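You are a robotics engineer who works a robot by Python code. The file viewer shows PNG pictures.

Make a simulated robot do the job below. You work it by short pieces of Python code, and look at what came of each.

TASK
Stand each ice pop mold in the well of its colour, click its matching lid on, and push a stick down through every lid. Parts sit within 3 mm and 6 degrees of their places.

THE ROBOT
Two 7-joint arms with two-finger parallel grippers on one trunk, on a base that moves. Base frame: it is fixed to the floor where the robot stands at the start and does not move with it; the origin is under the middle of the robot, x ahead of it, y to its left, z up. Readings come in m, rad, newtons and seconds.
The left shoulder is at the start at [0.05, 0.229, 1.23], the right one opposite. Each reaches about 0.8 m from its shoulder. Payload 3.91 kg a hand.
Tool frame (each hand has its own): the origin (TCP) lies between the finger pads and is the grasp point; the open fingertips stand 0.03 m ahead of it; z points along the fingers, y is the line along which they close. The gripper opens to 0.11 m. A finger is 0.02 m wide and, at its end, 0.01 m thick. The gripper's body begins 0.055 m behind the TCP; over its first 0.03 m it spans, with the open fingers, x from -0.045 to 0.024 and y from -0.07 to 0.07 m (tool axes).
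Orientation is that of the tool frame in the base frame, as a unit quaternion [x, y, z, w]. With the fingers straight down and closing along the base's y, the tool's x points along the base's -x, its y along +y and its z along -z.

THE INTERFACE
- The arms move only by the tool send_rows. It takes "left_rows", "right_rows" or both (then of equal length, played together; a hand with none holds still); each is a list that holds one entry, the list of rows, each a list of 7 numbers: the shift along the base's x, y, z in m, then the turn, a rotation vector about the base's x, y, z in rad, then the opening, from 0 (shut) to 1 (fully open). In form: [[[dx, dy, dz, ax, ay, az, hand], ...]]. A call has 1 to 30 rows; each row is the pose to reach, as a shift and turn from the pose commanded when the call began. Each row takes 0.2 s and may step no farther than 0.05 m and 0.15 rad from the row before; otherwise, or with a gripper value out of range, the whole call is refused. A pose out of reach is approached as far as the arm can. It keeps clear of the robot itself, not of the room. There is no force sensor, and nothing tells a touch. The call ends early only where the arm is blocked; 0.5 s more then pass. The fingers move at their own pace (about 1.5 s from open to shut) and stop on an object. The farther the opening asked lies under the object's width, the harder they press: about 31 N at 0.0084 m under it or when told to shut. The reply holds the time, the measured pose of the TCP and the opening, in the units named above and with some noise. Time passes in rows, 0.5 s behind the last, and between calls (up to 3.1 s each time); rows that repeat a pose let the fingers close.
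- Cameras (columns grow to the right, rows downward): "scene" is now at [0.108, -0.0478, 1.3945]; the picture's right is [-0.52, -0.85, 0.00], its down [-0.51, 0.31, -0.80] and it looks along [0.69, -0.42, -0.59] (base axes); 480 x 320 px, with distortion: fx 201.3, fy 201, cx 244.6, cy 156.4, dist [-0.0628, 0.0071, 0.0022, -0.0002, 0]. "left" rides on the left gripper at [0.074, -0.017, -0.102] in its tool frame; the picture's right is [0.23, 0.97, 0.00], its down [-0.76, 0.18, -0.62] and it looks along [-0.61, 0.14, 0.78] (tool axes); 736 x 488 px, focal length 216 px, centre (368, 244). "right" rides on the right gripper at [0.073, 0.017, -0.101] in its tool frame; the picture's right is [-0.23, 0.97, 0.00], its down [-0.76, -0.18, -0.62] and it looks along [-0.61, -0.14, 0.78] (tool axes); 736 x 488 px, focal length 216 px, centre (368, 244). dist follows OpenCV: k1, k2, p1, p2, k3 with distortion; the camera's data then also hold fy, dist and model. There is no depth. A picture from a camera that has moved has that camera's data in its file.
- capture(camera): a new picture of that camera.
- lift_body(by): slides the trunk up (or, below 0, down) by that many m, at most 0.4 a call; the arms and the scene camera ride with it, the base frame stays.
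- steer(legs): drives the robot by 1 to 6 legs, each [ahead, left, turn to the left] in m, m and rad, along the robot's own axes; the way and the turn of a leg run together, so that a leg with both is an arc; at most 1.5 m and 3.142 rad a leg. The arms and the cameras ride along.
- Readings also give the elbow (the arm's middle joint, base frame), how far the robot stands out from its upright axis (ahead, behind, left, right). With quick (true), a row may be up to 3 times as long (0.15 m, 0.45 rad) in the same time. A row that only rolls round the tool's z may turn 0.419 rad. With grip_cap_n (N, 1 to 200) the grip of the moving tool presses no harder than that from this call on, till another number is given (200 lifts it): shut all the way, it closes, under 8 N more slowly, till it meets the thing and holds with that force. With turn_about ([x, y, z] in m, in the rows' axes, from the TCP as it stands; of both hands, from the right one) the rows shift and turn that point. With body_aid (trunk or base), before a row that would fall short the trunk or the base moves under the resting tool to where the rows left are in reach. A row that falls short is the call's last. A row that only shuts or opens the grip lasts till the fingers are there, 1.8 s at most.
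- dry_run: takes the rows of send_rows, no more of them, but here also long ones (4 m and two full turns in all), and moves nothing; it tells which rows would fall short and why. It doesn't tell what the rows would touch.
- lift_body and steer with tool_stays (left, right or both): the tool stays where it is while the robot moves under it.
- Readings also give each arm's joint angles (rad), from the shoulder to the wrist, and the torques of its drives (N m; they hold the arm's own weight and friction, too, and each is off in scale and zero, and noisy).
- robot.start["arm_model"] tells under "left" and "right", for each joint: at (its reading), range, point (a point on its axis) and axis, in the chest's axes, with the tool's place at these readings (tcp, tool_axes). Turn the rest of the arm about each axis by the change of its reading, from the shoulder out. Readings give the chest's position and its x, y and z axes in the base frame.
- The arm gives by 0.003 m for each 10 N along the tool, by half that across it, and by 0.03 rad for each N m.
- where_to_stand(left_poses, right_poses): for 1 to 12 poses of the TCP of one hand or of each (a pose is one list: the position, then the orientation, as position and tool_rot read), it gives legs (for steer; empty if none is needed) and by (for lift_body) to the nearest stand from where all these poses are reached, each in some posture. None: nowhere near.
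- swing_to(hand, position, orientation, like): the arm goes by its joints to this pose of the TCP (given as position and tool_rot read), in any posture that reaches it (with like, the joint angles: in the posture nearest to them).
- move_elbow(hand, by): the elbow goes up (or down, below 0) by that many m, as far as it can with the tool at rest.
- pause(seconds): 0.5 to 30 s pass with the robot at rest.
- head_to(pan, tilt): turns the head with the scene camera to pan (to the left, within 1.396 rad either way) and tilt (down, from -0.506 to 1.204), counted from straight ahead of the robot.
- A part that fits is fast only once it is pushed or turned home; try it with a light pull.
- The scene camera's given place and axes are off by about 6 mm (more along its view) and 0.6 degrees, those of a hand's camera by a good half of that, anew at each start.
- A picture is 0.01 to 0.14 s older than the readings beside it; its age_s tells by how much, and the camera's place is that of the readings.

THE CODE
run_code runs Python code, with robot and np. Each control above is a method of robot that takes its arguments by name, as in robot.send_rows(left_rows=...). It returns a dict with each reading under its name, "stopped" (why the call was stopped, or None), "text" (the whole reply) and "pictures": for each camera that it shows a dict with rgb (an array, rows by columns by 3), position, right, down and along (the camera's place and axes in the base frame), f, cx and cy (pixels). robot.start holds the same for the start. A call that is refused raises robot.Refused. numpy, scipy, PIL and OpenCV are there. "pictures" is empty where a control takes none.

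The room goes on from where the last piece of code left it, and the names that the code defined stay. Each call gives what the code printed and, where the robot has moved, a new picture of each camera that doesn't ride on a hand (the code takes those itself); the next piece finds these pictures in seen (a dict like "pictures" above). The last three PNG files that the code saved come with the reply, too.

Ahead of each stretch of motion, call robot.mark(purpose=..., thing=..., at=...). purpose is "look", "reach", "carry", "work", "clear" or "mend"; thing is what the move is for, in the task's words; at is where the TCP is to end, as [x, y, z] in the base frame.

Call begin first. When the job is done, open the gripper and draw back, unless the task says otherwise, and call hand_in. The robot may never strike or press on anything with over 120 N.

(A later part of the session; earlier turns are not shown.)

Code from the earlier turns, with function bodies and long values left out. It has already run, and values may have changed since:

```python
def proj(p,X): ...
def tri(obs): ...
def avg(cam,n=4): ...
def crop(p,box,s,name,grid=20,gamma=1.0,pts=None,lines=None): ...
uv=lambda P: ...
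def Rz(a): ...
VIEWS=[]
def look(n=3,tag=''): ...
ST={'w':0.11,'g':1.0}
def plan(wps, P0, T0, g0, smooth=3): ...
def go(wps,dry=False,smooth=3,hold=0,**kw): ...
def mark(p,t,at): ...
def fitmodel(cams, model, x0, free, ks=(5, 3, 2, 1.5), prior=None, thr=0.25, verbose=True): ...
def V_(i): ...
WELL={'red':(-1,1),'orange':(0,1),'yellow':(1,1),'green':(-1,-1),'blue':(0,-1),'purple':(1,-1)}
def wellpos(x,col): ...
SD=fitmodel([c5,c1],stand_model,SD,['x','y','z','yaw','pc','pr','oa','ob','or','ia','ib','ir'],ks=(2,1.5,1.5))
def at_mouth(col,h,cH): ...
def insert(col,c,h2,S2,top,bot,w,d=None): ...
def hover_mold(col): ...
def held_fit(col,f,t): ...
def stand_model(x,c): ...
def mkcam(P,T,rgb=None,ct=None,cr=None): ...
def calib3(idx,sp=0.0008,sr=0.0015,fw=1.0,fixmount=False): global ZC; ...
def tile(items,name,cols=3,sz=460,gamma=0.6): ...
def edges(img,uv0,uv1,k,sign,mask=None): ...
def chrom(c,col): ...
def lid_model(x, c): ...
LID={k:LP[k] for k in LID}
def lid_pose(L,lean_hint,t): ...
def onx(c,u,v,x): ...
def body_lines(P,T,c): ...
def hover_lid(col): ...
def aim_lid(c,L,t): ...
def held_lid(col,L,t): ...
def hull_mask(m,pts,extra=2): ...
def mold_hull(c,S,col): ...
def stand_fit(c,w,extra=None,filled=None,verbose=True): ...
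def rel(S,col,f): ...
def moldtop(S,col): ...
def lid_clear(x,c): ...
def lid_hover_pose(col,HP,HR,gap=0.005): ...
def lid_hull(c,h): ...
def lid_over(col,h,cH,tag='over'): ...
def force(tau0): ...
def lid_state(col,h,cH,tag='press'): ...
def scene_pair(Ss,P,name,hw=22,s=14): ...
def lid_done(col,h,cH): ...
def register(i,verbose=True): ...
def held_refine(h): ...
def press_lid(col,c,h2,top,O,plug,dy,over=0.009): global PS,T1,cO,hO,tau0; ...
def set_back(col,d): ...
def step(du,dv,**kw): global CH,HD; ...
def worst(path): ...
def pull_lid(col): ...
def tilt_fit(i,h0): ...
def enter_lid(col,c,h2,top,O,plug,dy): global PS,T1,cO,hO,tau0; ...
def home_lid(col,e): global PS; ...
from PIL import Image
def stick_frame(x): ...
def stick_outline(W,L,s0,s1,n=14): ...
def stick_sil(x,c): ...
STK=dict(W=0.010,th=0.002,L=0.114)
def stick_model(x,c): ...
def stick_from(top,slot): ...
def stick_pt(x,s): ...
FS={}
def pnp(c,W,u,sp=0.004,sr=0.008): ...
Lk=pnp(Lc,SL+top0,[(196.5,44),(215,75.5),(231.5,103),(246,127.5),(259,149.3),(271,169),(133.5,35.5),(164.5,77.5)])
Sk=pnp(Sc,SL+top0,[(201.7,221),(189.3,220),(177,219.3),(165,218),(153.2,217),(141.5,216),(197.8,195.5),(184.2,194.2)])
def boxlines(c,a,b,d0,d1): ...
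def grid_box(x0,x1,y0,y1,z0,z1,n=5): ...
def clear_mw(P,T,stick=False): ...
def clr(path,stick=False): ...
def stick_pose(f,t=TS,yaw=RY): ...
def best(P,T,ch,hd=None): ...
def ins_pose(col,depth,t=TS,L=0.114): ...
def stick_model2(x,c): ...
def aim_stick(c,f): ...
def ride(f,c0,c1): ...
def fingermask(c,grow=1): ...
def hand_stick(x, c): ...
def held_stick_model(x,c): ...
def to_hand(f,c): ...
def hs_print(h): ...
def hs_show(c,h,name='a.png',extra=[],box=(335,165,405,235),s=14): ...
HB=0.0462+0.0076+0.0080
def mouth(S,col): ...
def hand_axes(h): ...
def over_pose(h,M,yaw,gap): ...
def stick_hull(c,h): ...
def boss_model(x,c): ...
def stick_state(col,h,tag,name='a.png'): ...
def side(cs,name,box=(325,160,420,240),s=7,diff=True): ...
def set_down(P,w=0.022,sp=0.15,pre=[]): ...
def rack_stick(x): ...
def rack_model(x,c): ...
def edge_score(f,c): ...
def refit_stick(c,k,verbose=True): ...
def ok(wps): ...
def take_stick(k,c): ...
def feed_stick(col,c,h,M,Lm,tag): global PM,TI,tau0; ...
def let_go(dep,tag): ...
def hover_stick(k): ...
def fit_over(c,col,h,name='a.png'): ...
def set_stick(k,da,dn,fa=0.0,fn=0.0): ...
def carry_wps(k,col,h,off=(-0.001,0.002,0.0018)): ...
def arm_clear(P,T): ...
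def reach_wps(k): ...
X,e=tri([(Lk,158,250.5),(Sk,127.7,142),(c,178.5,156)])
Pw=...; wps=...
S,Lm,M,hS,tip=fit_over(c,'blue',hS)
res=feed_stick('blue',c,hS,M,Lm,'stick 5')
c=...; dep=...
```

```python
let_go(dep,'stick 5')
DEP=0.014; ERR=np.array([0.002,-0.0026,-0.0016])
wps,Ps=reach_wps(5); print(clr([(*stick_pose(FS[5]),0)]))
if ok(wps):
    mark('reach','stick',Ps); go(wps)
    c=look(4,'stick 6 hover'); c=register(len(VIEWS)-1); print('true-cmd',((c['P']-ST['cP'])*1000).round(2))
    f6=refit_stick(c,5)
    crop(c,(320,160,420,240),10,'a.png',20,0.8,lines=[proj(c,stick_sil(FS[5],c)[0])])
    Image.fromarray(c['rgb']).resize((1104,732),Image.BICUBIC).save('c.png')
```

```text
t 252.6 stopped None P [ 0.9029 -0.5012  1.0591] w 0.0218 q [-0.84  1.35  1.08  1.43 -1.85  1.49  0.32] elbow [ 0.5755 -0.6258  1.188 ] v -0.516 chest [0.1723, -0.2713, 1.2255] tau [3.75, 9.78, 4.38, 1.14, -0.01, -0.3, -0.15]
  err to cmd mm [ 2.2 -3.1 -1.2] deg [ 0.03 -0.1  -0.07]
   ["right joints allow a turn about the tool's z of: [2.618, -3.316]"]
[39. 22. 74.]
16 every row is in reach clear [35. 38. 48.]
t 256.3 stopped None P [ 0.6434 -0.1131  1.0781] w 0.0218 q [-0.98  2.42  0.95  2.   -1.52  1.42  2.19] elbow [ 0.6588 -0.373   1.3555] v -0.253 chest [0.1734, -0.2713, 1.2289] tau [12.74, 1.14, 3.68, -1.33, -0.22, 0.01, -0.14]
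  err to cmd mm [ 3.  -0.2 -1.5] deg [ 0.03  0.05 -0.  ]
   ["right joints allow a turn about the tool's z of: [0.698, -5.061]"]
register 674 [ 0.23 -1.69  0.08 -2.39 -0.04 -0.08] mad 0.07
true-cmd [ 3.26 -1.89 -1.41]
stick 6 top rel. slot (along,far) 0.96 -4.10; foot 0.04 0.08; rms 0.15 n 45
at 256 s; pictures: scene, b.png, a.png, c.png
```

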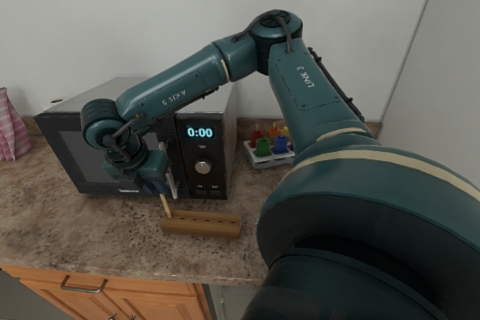

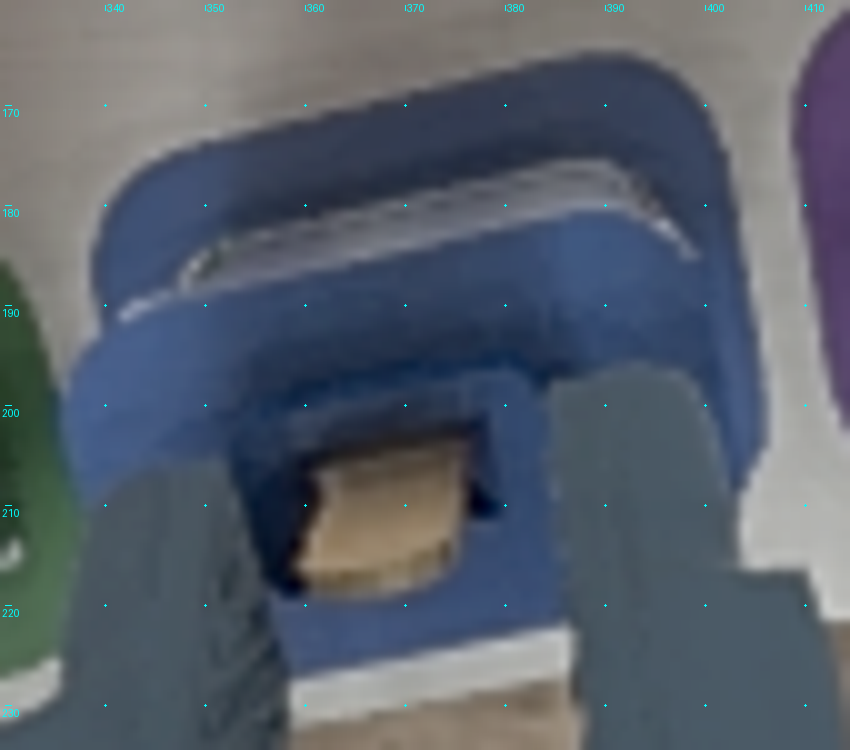

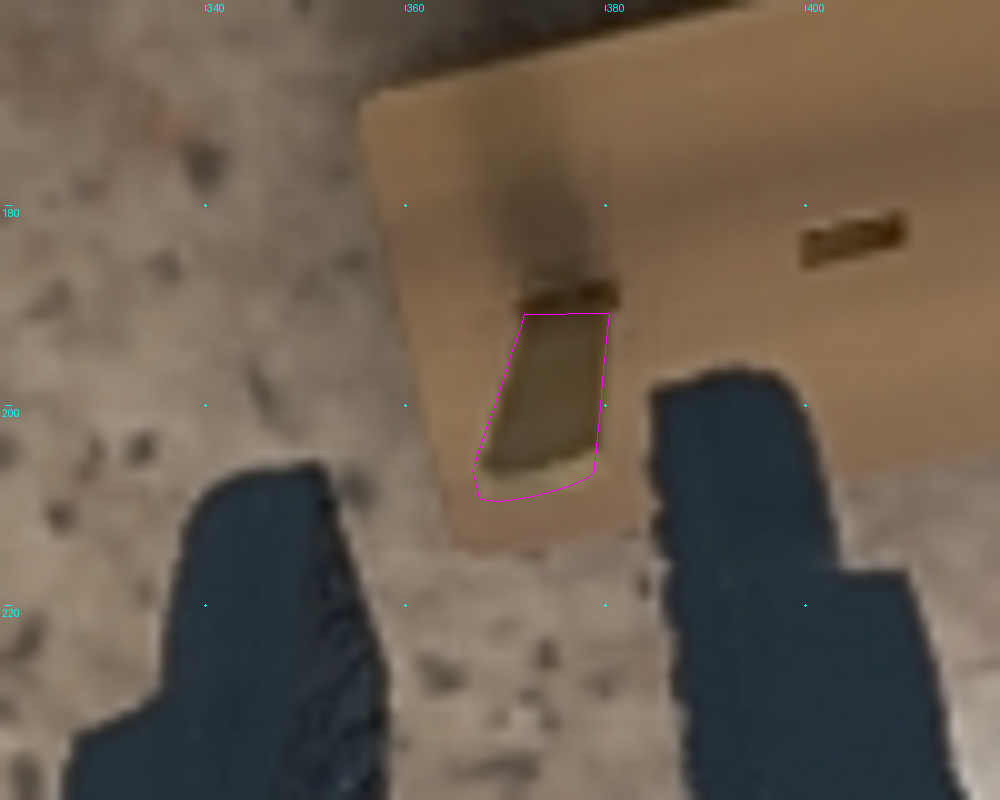

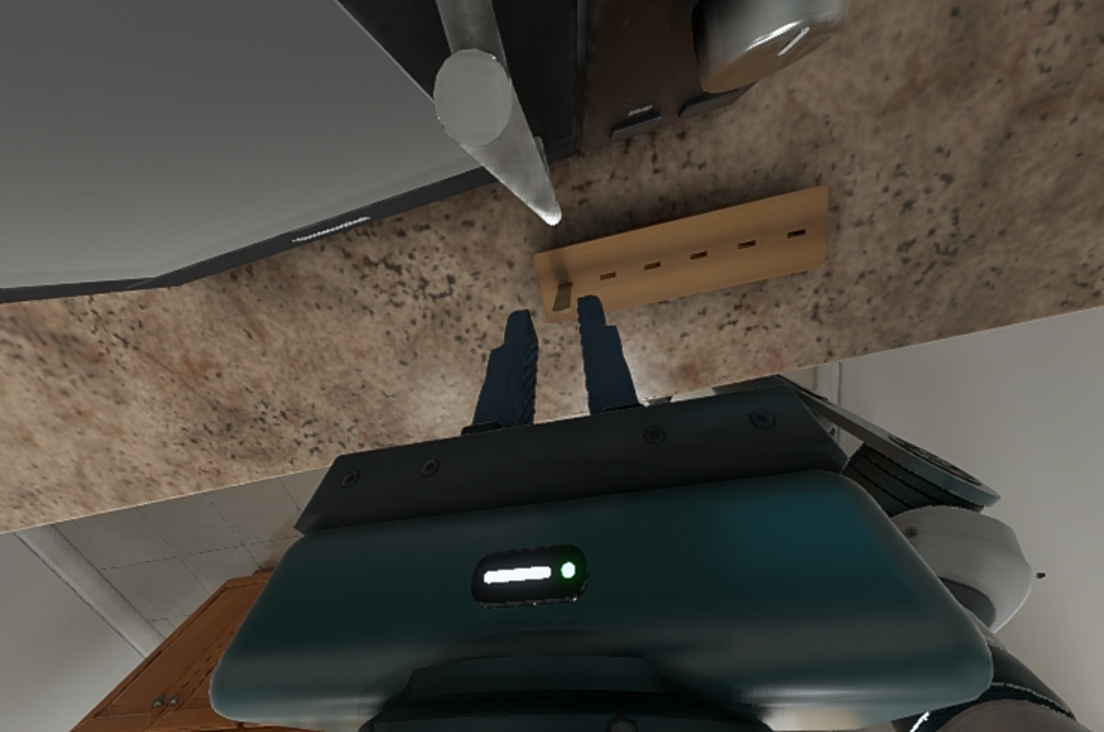

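```python
X,e=tri([(V_(len(VIEWS)-7),178.5,156),(c,315,64.5)]) if VIEWS[len(VIEWS)-7]['tag']=='stick 5 hover' else (None,None); print('handle top',X,'camera',c['position'])
FS[5]=f6
cH,hS=take_stick(5,c); hS['by']=0.0
wps,Pw=carry_wps(5,'green',hS,(-0.0015,0.0014,0.0014)); path=plan(wps,ST['cP'],ST['cT'],ST['g']); cl=clr(path,True); print(cl,worst(path)[:,0].min(),ok(wps))
```

```text
handle top [ 0.7037 -0.134   1.1482] camera [ 0.6789 -0.1387  1.2046]
4 every row is in reach clear [43. 25. 76.]
t 257.9 stopped None P [ 0.6432 -0.1152  1.0511] w 0.0091 q [-1.03  2.42  0.93  2.02 -1.58  1.37  2.23] elbow [ 0.6624 -0.3691  1.3429] v -0.248 chest [0.1728, -0.2715, 1.2273] tau [13.31, 1.39, 3.6, -0.98, -0.14, 0.11, -0.15]
  err to cmd mm [ 3.7 -1.5 -1.2] deg [ 0.2   0.15 -0.05]
   ["right joints allow a turn about the tool's z of: [0.698, -5.236]"]
register 553 [-0.27 -1.72 -0.19 -1.15  0.    0.09] mad 0.09
true-target [ 0.77 -0.98 -0.01]
in hand: top x 5.22 z 16.27 tip x -30.85 y 0.01 mm; tilt 16.84 roll -0.13 deg
{'tx': 0.0057, 'by': -0.0006, 'rms': 0.191, 'n': 23.0}
in hand: top x 5.71 z 16.27 tip x -30.85 y -0.65 mm; tilt 17.08 roll -0.44 deg
17 every row is in reach clear [33. 30. 47.]
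[33. 30. 47.] 0.24795265262311958 True
at 258 s; pictures: scene, a.png
```

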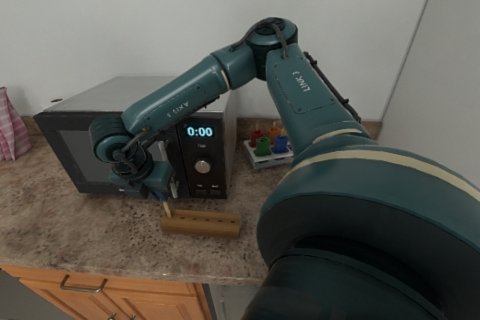

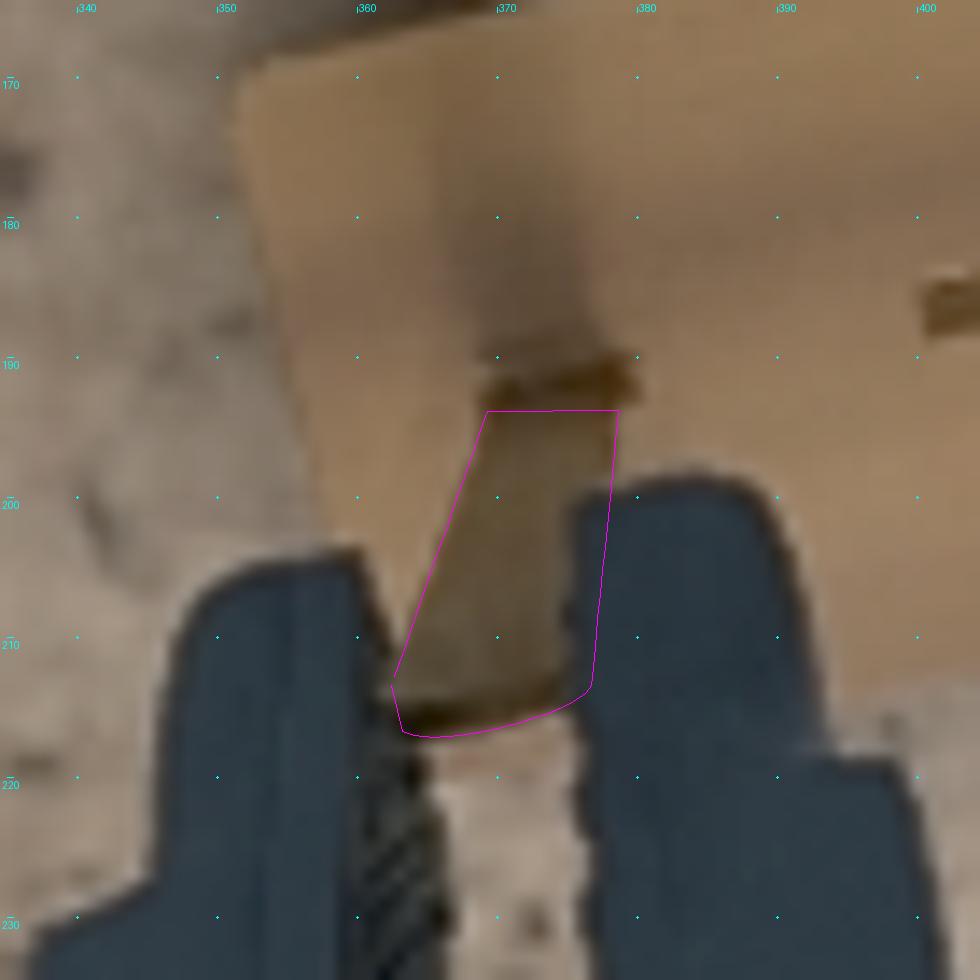

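```python
mark('carry','stick',Pw); go(wps)
c=look(4,'stick 6 over green'); S,Lm,M,hS,tip=fit_over(c,'green',hS); crop(c,(340,160,410,230),14,'b.png',10,0.7)
```

```text
t 262.1 stopped None P [ 0.892  -0.4291  1.166 ] w 0.0091 q [-0.86  1.55  1.25  1.47 -1.78  1.71  0.51] elbow [ 0.6084 -0.5966  1.2361] v -0.482 chest [0.1725, -0.271, 1.2292] tau [6.04, 8.21, 3.95, 1.08, -0.08, -0.43, -0.09]
  err to cmd mm [ 1.1 -2.7 -1.6] deg [-0.08 -0.15 -0.2 ]
   ["right joints allow a turn about the tool's z of: [2.443, -3.491]"]
{'x': 0.9456, 'y': -0.4932, 'z': 0.9614, 'yaw': 8.27, 'rms': 0.1683, 'n': 221.0}
{'bx': -0.0304, 'by': -0.0004, 'rms': 0.4478, 'n': 45.0}
in hand: top x 5.71 z 16.27 tip x -30.41 y -0.44 mm; tilt 16.87 roll -0.34 deg
{'x': 0.903, 'y': -0.4279, 'yaw': 97.92, 'rms': 0.4085, 'n': 59.0}
lid-well [-0.12 -0.57 53.8  -0.34]
tip-mouth mm (far,left,up) [-0.04  0.21  4.43] stick lean deg [ 0.15 -0.33] yaw -0.07
at 262 s; pictures: scene, a.png, b.png
```

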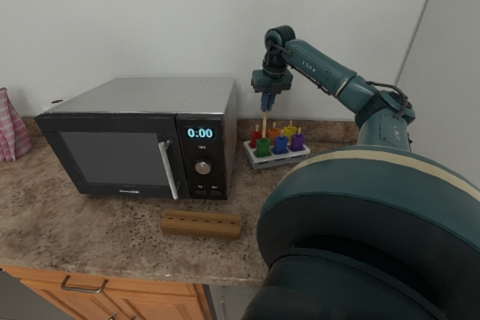

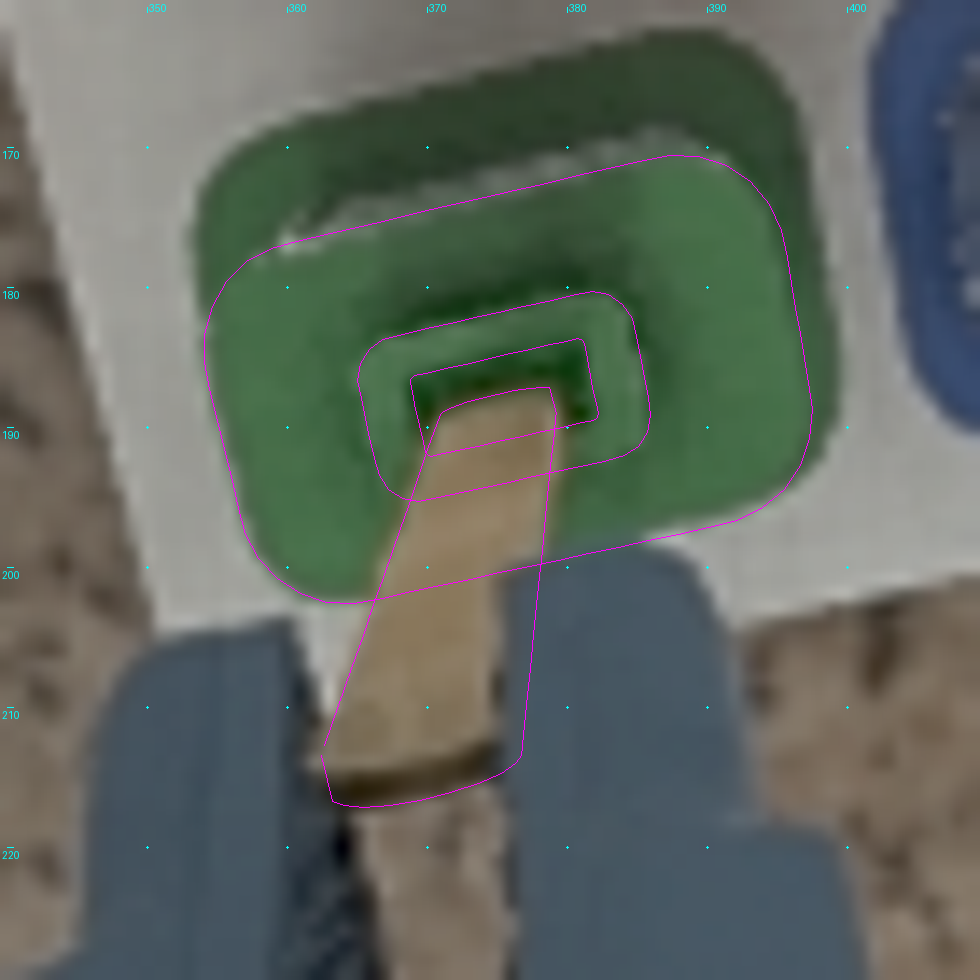

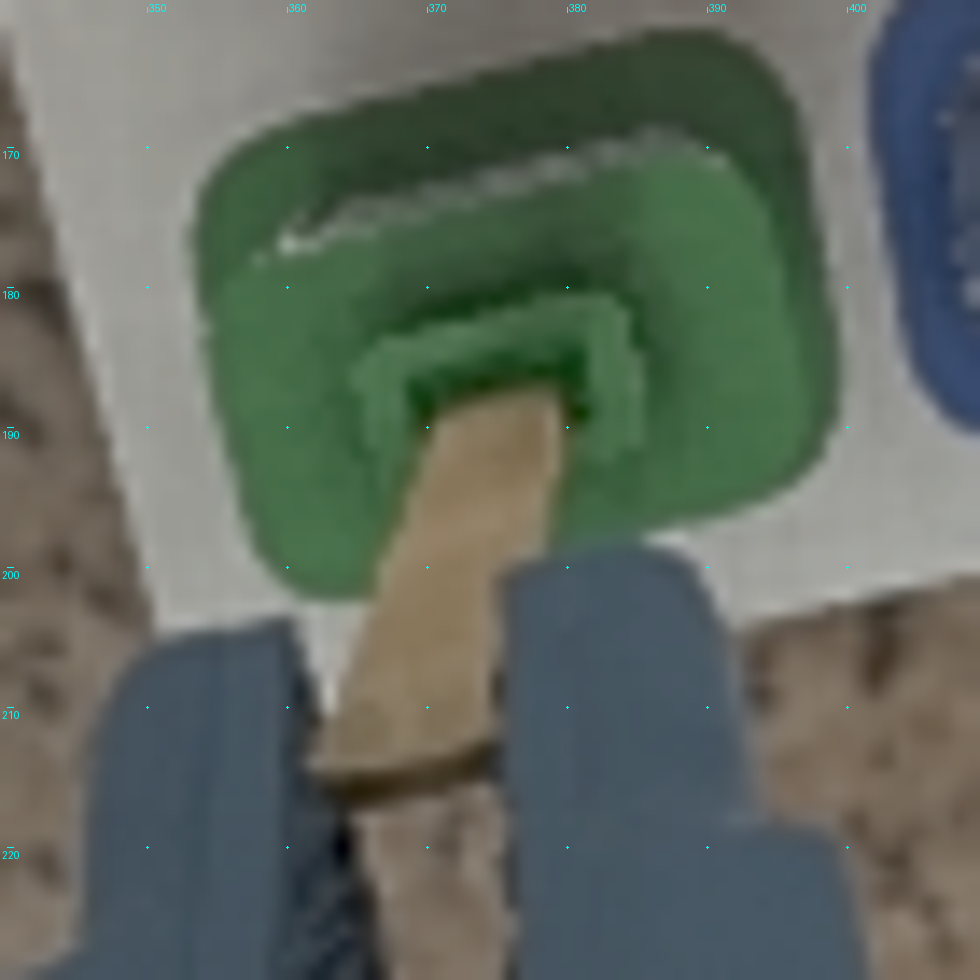

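```python
res=feed_stick('green',c,hS,M,Lm,'stick 6')
if res: c,S,dep,d=res
```

```text
5 every row is in reach clear [ 58. 240. 161.]
t 263.4 stopped None P [ 0.8933 -0.4278  1.1497] w 0.0091 q [-0.87  1.54  1.22  1.48 -1.78  1.67  0.51] elbow [ 0.6072 -0.5983  1.2341] v -0.484 chest [0.1726, -0.271, 1.2292] tau [5.61, 8.01, 4.11, 1.14, -0.1, -0.43, -0.11]
  err to cmd mm [ 1.5 -1.5 -0.5] deg [-0.17 -0.08  0.03]
   ["right joints allow a turn about the tool's z of: [2.443, -3.491]"]
force [0.2 0.1 0.4]
by hand: depth 11.9 mm (commanded 13.0), top above boss 112.6; axis-mouth (far,left) [1.51 0.76] lean [-0.08  0.06]
t 265.3 stopped None P [ 0.8925 -0.4287  1.0626] w 0.0091 q [-0.93  1.47  1.06  1.53 -1.79  1.44  0.55] elbow [ 0.5952 -0.6106  1.2097] v -0.498 chest [0.1729, -0.2711, 1.2254] tau [2.94, 5.94, 2.88, 0.84, 0.05, -0.17, -0.06]
  err to cmd mm [ 1.5 -2.   1.9] deg [-0.1  -0.49  0.03]
   ["right joints allow a turn about the tool's z of: [2.443, -3.491]"]
force [1.6 2.  4.9]
by hand: depth 97.4 mm (commanded 102.5), top above boss 27.1; axis-mouth (far,left) [ 0.86 -0.18] lean [-0.02 -0.34]
at 265 s; pictures: scene, c.png, a.png
```

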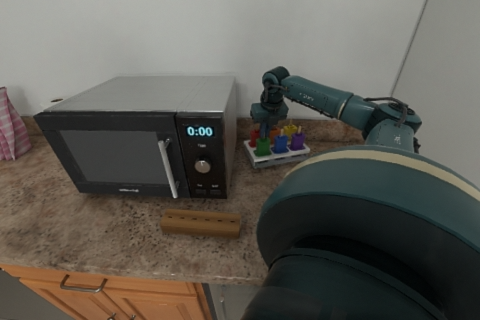

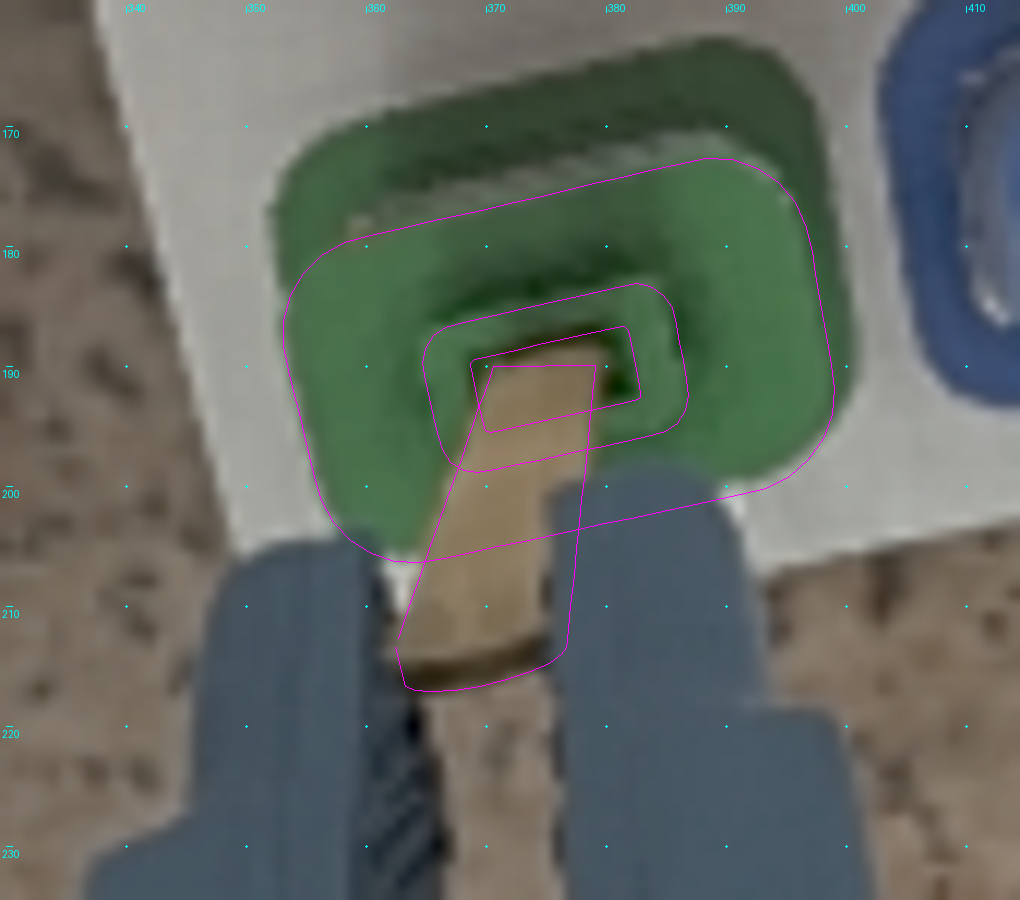

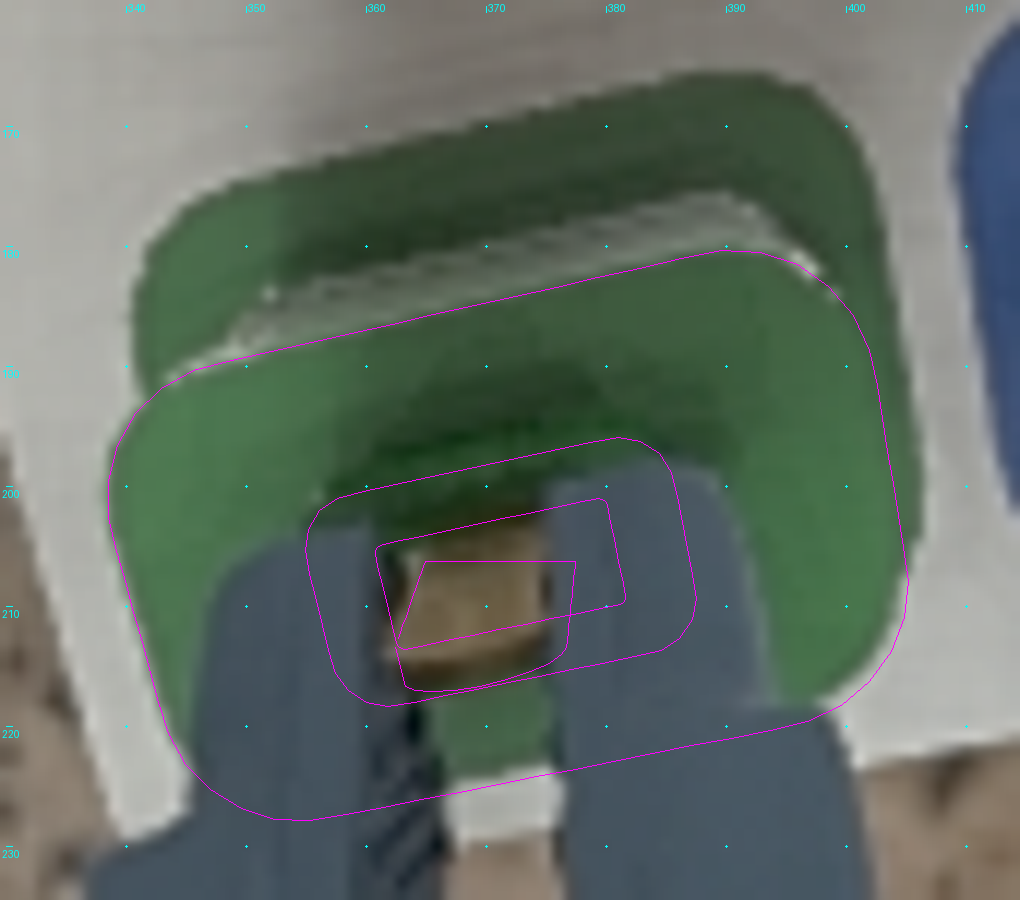

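```python
cRel=let_go(dep,'stick 6')
P0=ST['cP']; wps=[(P0+[0,0,0.04],None,0.024),(np.array([0.84,-0.50,1.19]),None,0.11)]
if ok(wps):
    mark('clear','stick',wps[-1][0]); go(wps,hold=1)
    c=look(8,'final'); c=register(len(VIEWS)-1); cF=c
    S=stand_fit(c,ST['w']); print(ST['w'])
    W=np.array([wellpos(S,k)+[0,0,z] for k in WELL for z in (0,0.09)]); p=proj(c,W); print(p.min(0),p.max(0))
    box=(int(max(0,p[:,0].min()-45)),int(max(0,p[:,1].min()-30)),int(min(736,p[:,0].max()+45)),int(p[:,1].max()+35)); crop(c,box,5,'a.png',20,0.75)
    Sf=avg('scene',16); crop(Sf,(235,112,320,175),14,'c.png',10,0.8)
```

```text
t 266.1 stopped None P [ 0.8929 -0.4281  1.0644] w 0.0218 q [-0.93  1.47  1.06  1.53 -1.79  1.45  0.54] elbow [ 0.596  -0.608   1.2084] v -0.495 chest [0.1744, -0.2707, 1.2247] tau [5.95, 8.17, 4.81, 0.49, -0.07, -0.3, -0.14]
  err to cmd mm [ 1.8 -1.4 -1.1] deg [-0.04  0.13  0.02]
   ["right joints allow a turn about the tool's z of: [2.443, -3.491]"]
6 every row is in reach clear [ 59. 241. 164.]
t 267.7 stopped None P [ 0.843  -0.501   1.1882] w 0.1099 q [-0.69  1.36  1.38  1.6  -1.9   1.98  0.36] elbow [ 0.5792 -0.6213  1.1885] v -0.511 chest [0.1746, -0.2707, 1.2247] tau [2.56, 10.36, 3.66, 1.32, -0.11, -0.27, -0.17]
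  err to cmd mm [ 3.  -1.  -1.8] deg [-0.29 -0.16  0.05]
   ["right joints allow a turn about the tool's z of: [2.618, -3.316]"]
register 1458 [-0.51 -0.47 -0.24  0.99  0.64  1.91] mad 0.05
{'x': 0.9454, 'y': -0.493, 'z': 0.9608, 'yaw': 8.2, 'rms': 0.1383, 'n': 218.0}
0.1099
[286.6363  35.7184] [435.5976 149.8164]
at 268 s; pictures: scene, b.png, a.png, c.png
```

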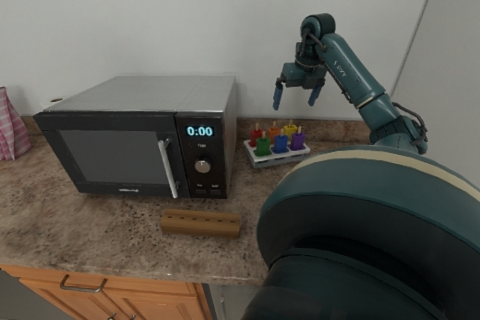

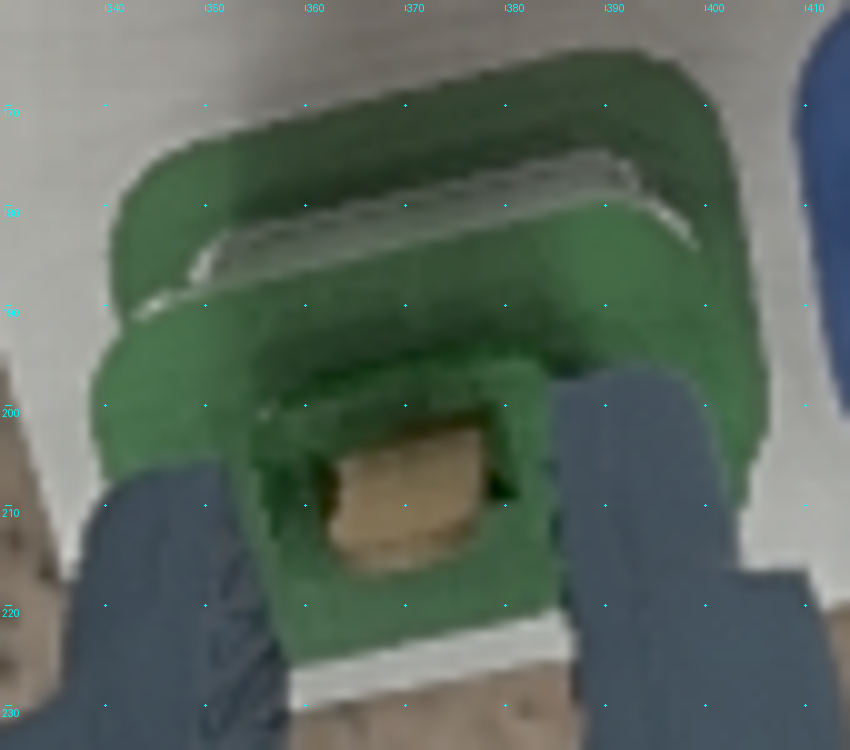

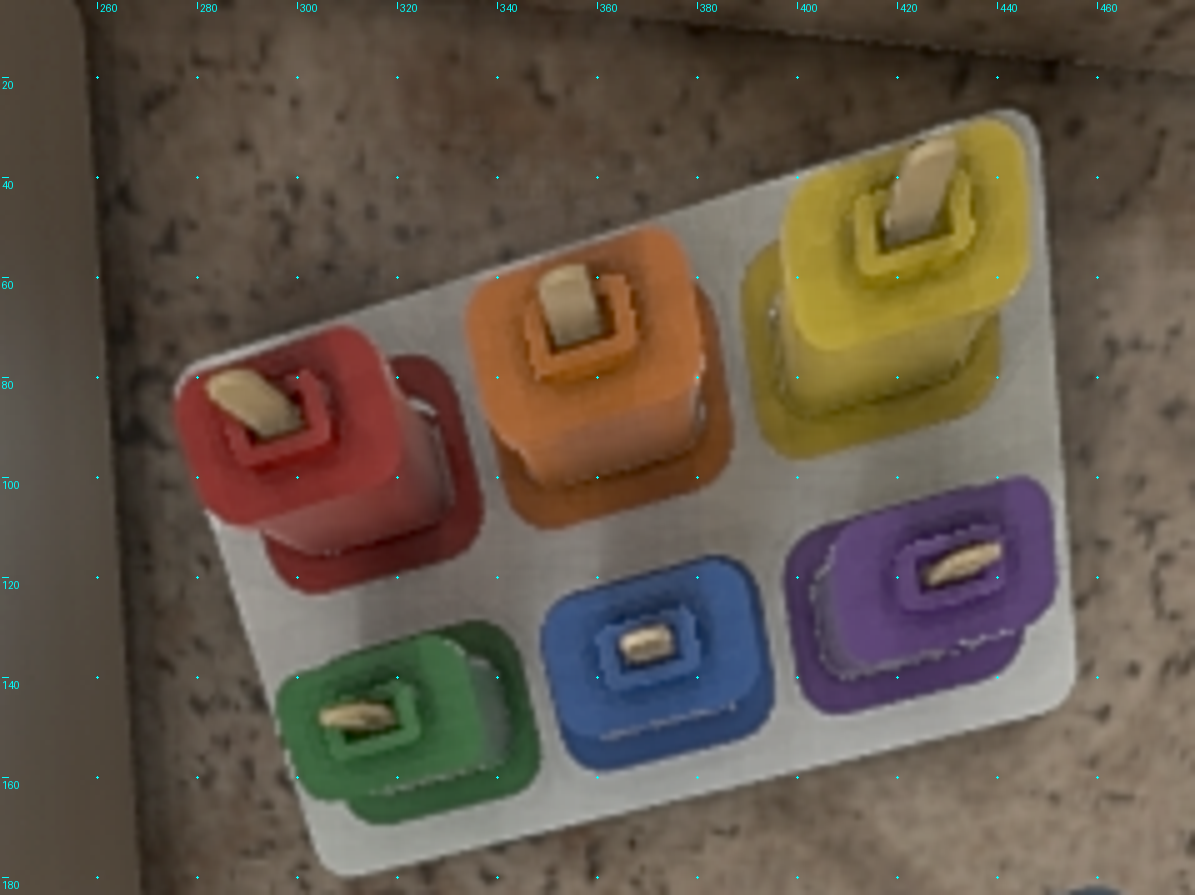

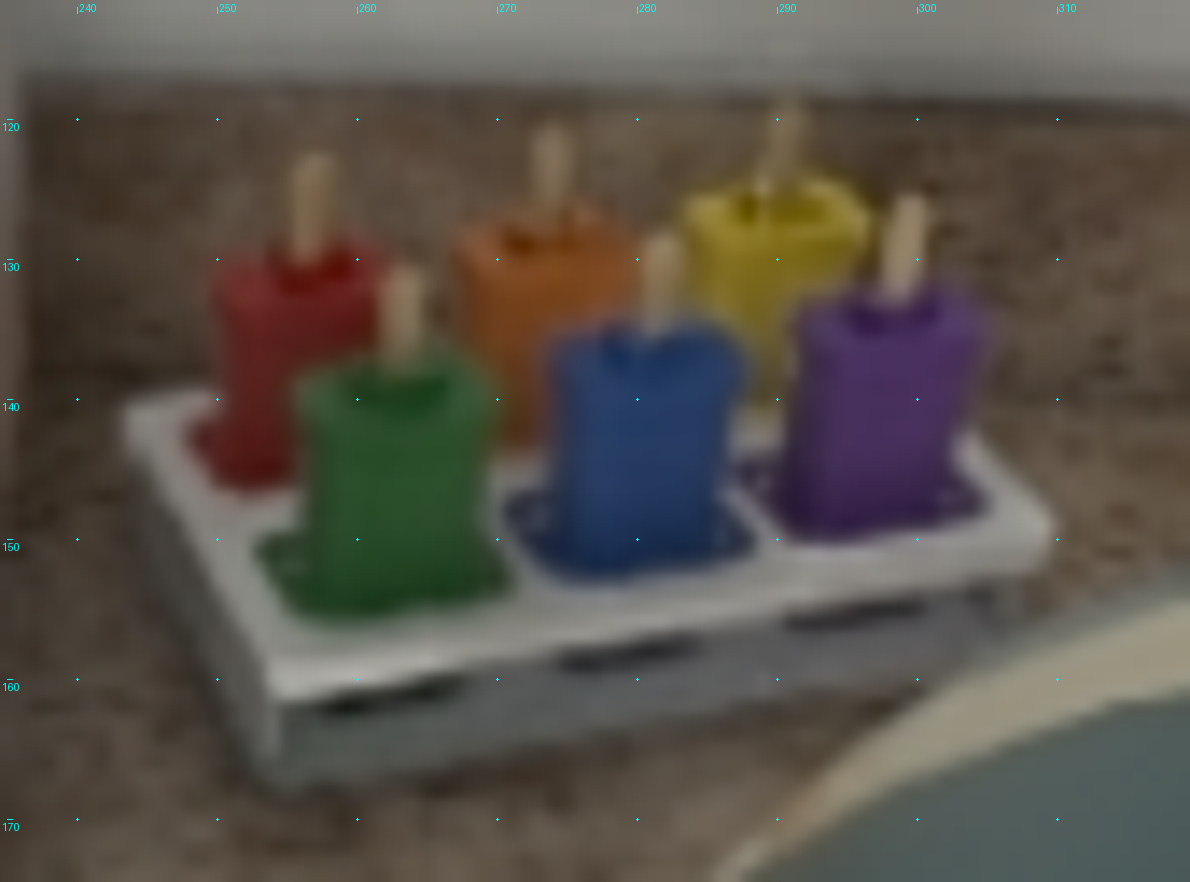

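```python
c=cF; lines=[]; Wm=[];Um=[]
def nominal_stick(col,S):
    w=wellpos(S,col); return dict(STK,x=w[0],y=w[1],z=w[2]+HB+0.027,yaw=S['yaw']+np.pi/2,rx=0,ry=0,s1=0.022)
for col in WELL:
    M=mouth(S,col); f=nominal_stick(col,S)
    c['mask']=hull_mask(np.ones((488,736),np.uint8),proj(c,stick_sil(f,c)[0]),1)
    Lm=fitmodel([c],boss_model,dict(LID,col=col,x=M[0],y=M[1],z=M[2]-0.008,yaw=S['yaw']+np.pi/2),['x','y','yaw'],ks=(2,1.5,1.2),verbose=False); c.pop('mask')
    c['sg']=-1; g=fitmodel([c],stick_model,dict(f,x=Lm['x'],y=Lm['y']),['x','y'],ks=(1.5,1.2),verbose=False); c.pop('sg')
    d=Rz(-S['yaw'])@(np.array([g['x']-Lm['x'],g['y']-Lm['y'],0]))
    print('%-7s lid vs well (far,left) mm'%col,rel(S,col,Lm)[:2].round(1),'yaw %.1f deg'%rel(S,col,Lm)[3],'| stick top vs lid mm',(d[:2]*1000).round(1),'rms %.2f %.2f'%(Lm['rms'],g['rms']))
    lines+=[proj(c,np.r_[m[0],m[0][:1]]) for m in lid_model(Lm,c)[2:4]]+[proj(c,stick_sil(g,c)[0])]
crop(c,(265,15,470,185),6,'a.png',20,0.75,lines=lines)
# scene camera: heights of the stick tops, after aligning on the stand's corners
Sx=dict(Sf); tops=np.array([wellpos(S,k)+[0,0,HB+0.027] for k in WELL]); obs={'red':(256.8,122.4),'orange':(274,120.2),'yellow':(291,118.3),'green':(263.3,130.2),'blue':(281.8,127.9),'purple':(299.6,125.3)}
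e=np.array([obs[k] for k in WELL])-proj(Sx,tops); print('tops in the scene picture, spread px',(e-e.mean(0)).round(2).tolist())
print('stand',{k:round(float(S[k]),4) for k in 'xyz'},'was',{k:round(float(SD[k]),4) for k in 'xyz'})
```

```text
red     lid vs well (far,left) mm [-0.6  1.3] yaw 0.6 deg | stick top vs lid mm [0.9 0.4] rms 0.30 0.52
orange  lid vs well (far,left) mm [-0.2  0.8] yaw 0.7 deg | stick top vs lid mm [0.5 0.7] rms 0.31 0.35
yellow  lid vs well (far,left) mm [-0.1 -0.4] yaw -0.0 deg | stick top vs lid mm [0.9 0.9] rms 0.30 0.34
green   lid vs well (far,left) mm [-0.2 -0.4] yaw 2.0 deg | stick top vs lid mm [ 0.9 -0.2] rms 0.27 0.19
blue    lid vs well (far,left) mm [-0.2 -0.5] yaw 0.5 deg | stick top vs lid mm [ 0.3 -0.5] rms 0.28 0.45
purple  lid vs well (far,left) mm [ 0.5 -0.6] yaw -0.4 deg | stick top vs lid mm [-0.9 -0.1] rms 0.30 0.19
tops in the scene picture, spread px [[-0.39, 0.0], [-0.4, -0.04], [0.18, 0.09], [-0.1, -0.06], [0.13, 0.13], [0.58, -0.13]]
stand {'x': 0.9454, 'y': -0.493, 'z': 0.9608} was {'x': 0.945, 'y': -0.493, 'z': 0.96}
at 268 s; pictures: a.png
```

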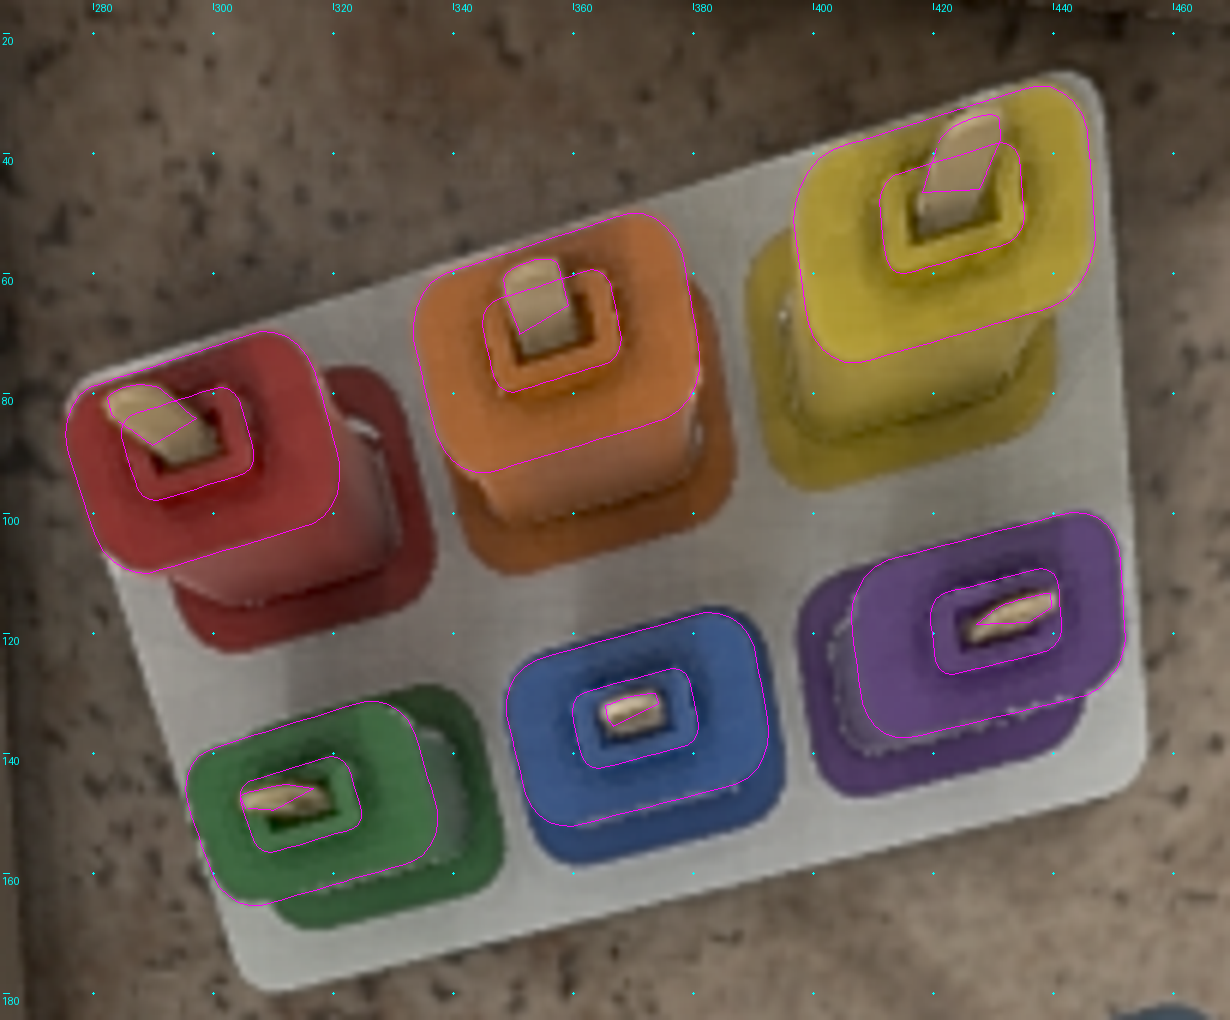

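Request:
hand_in()

```text
Handed in.
```

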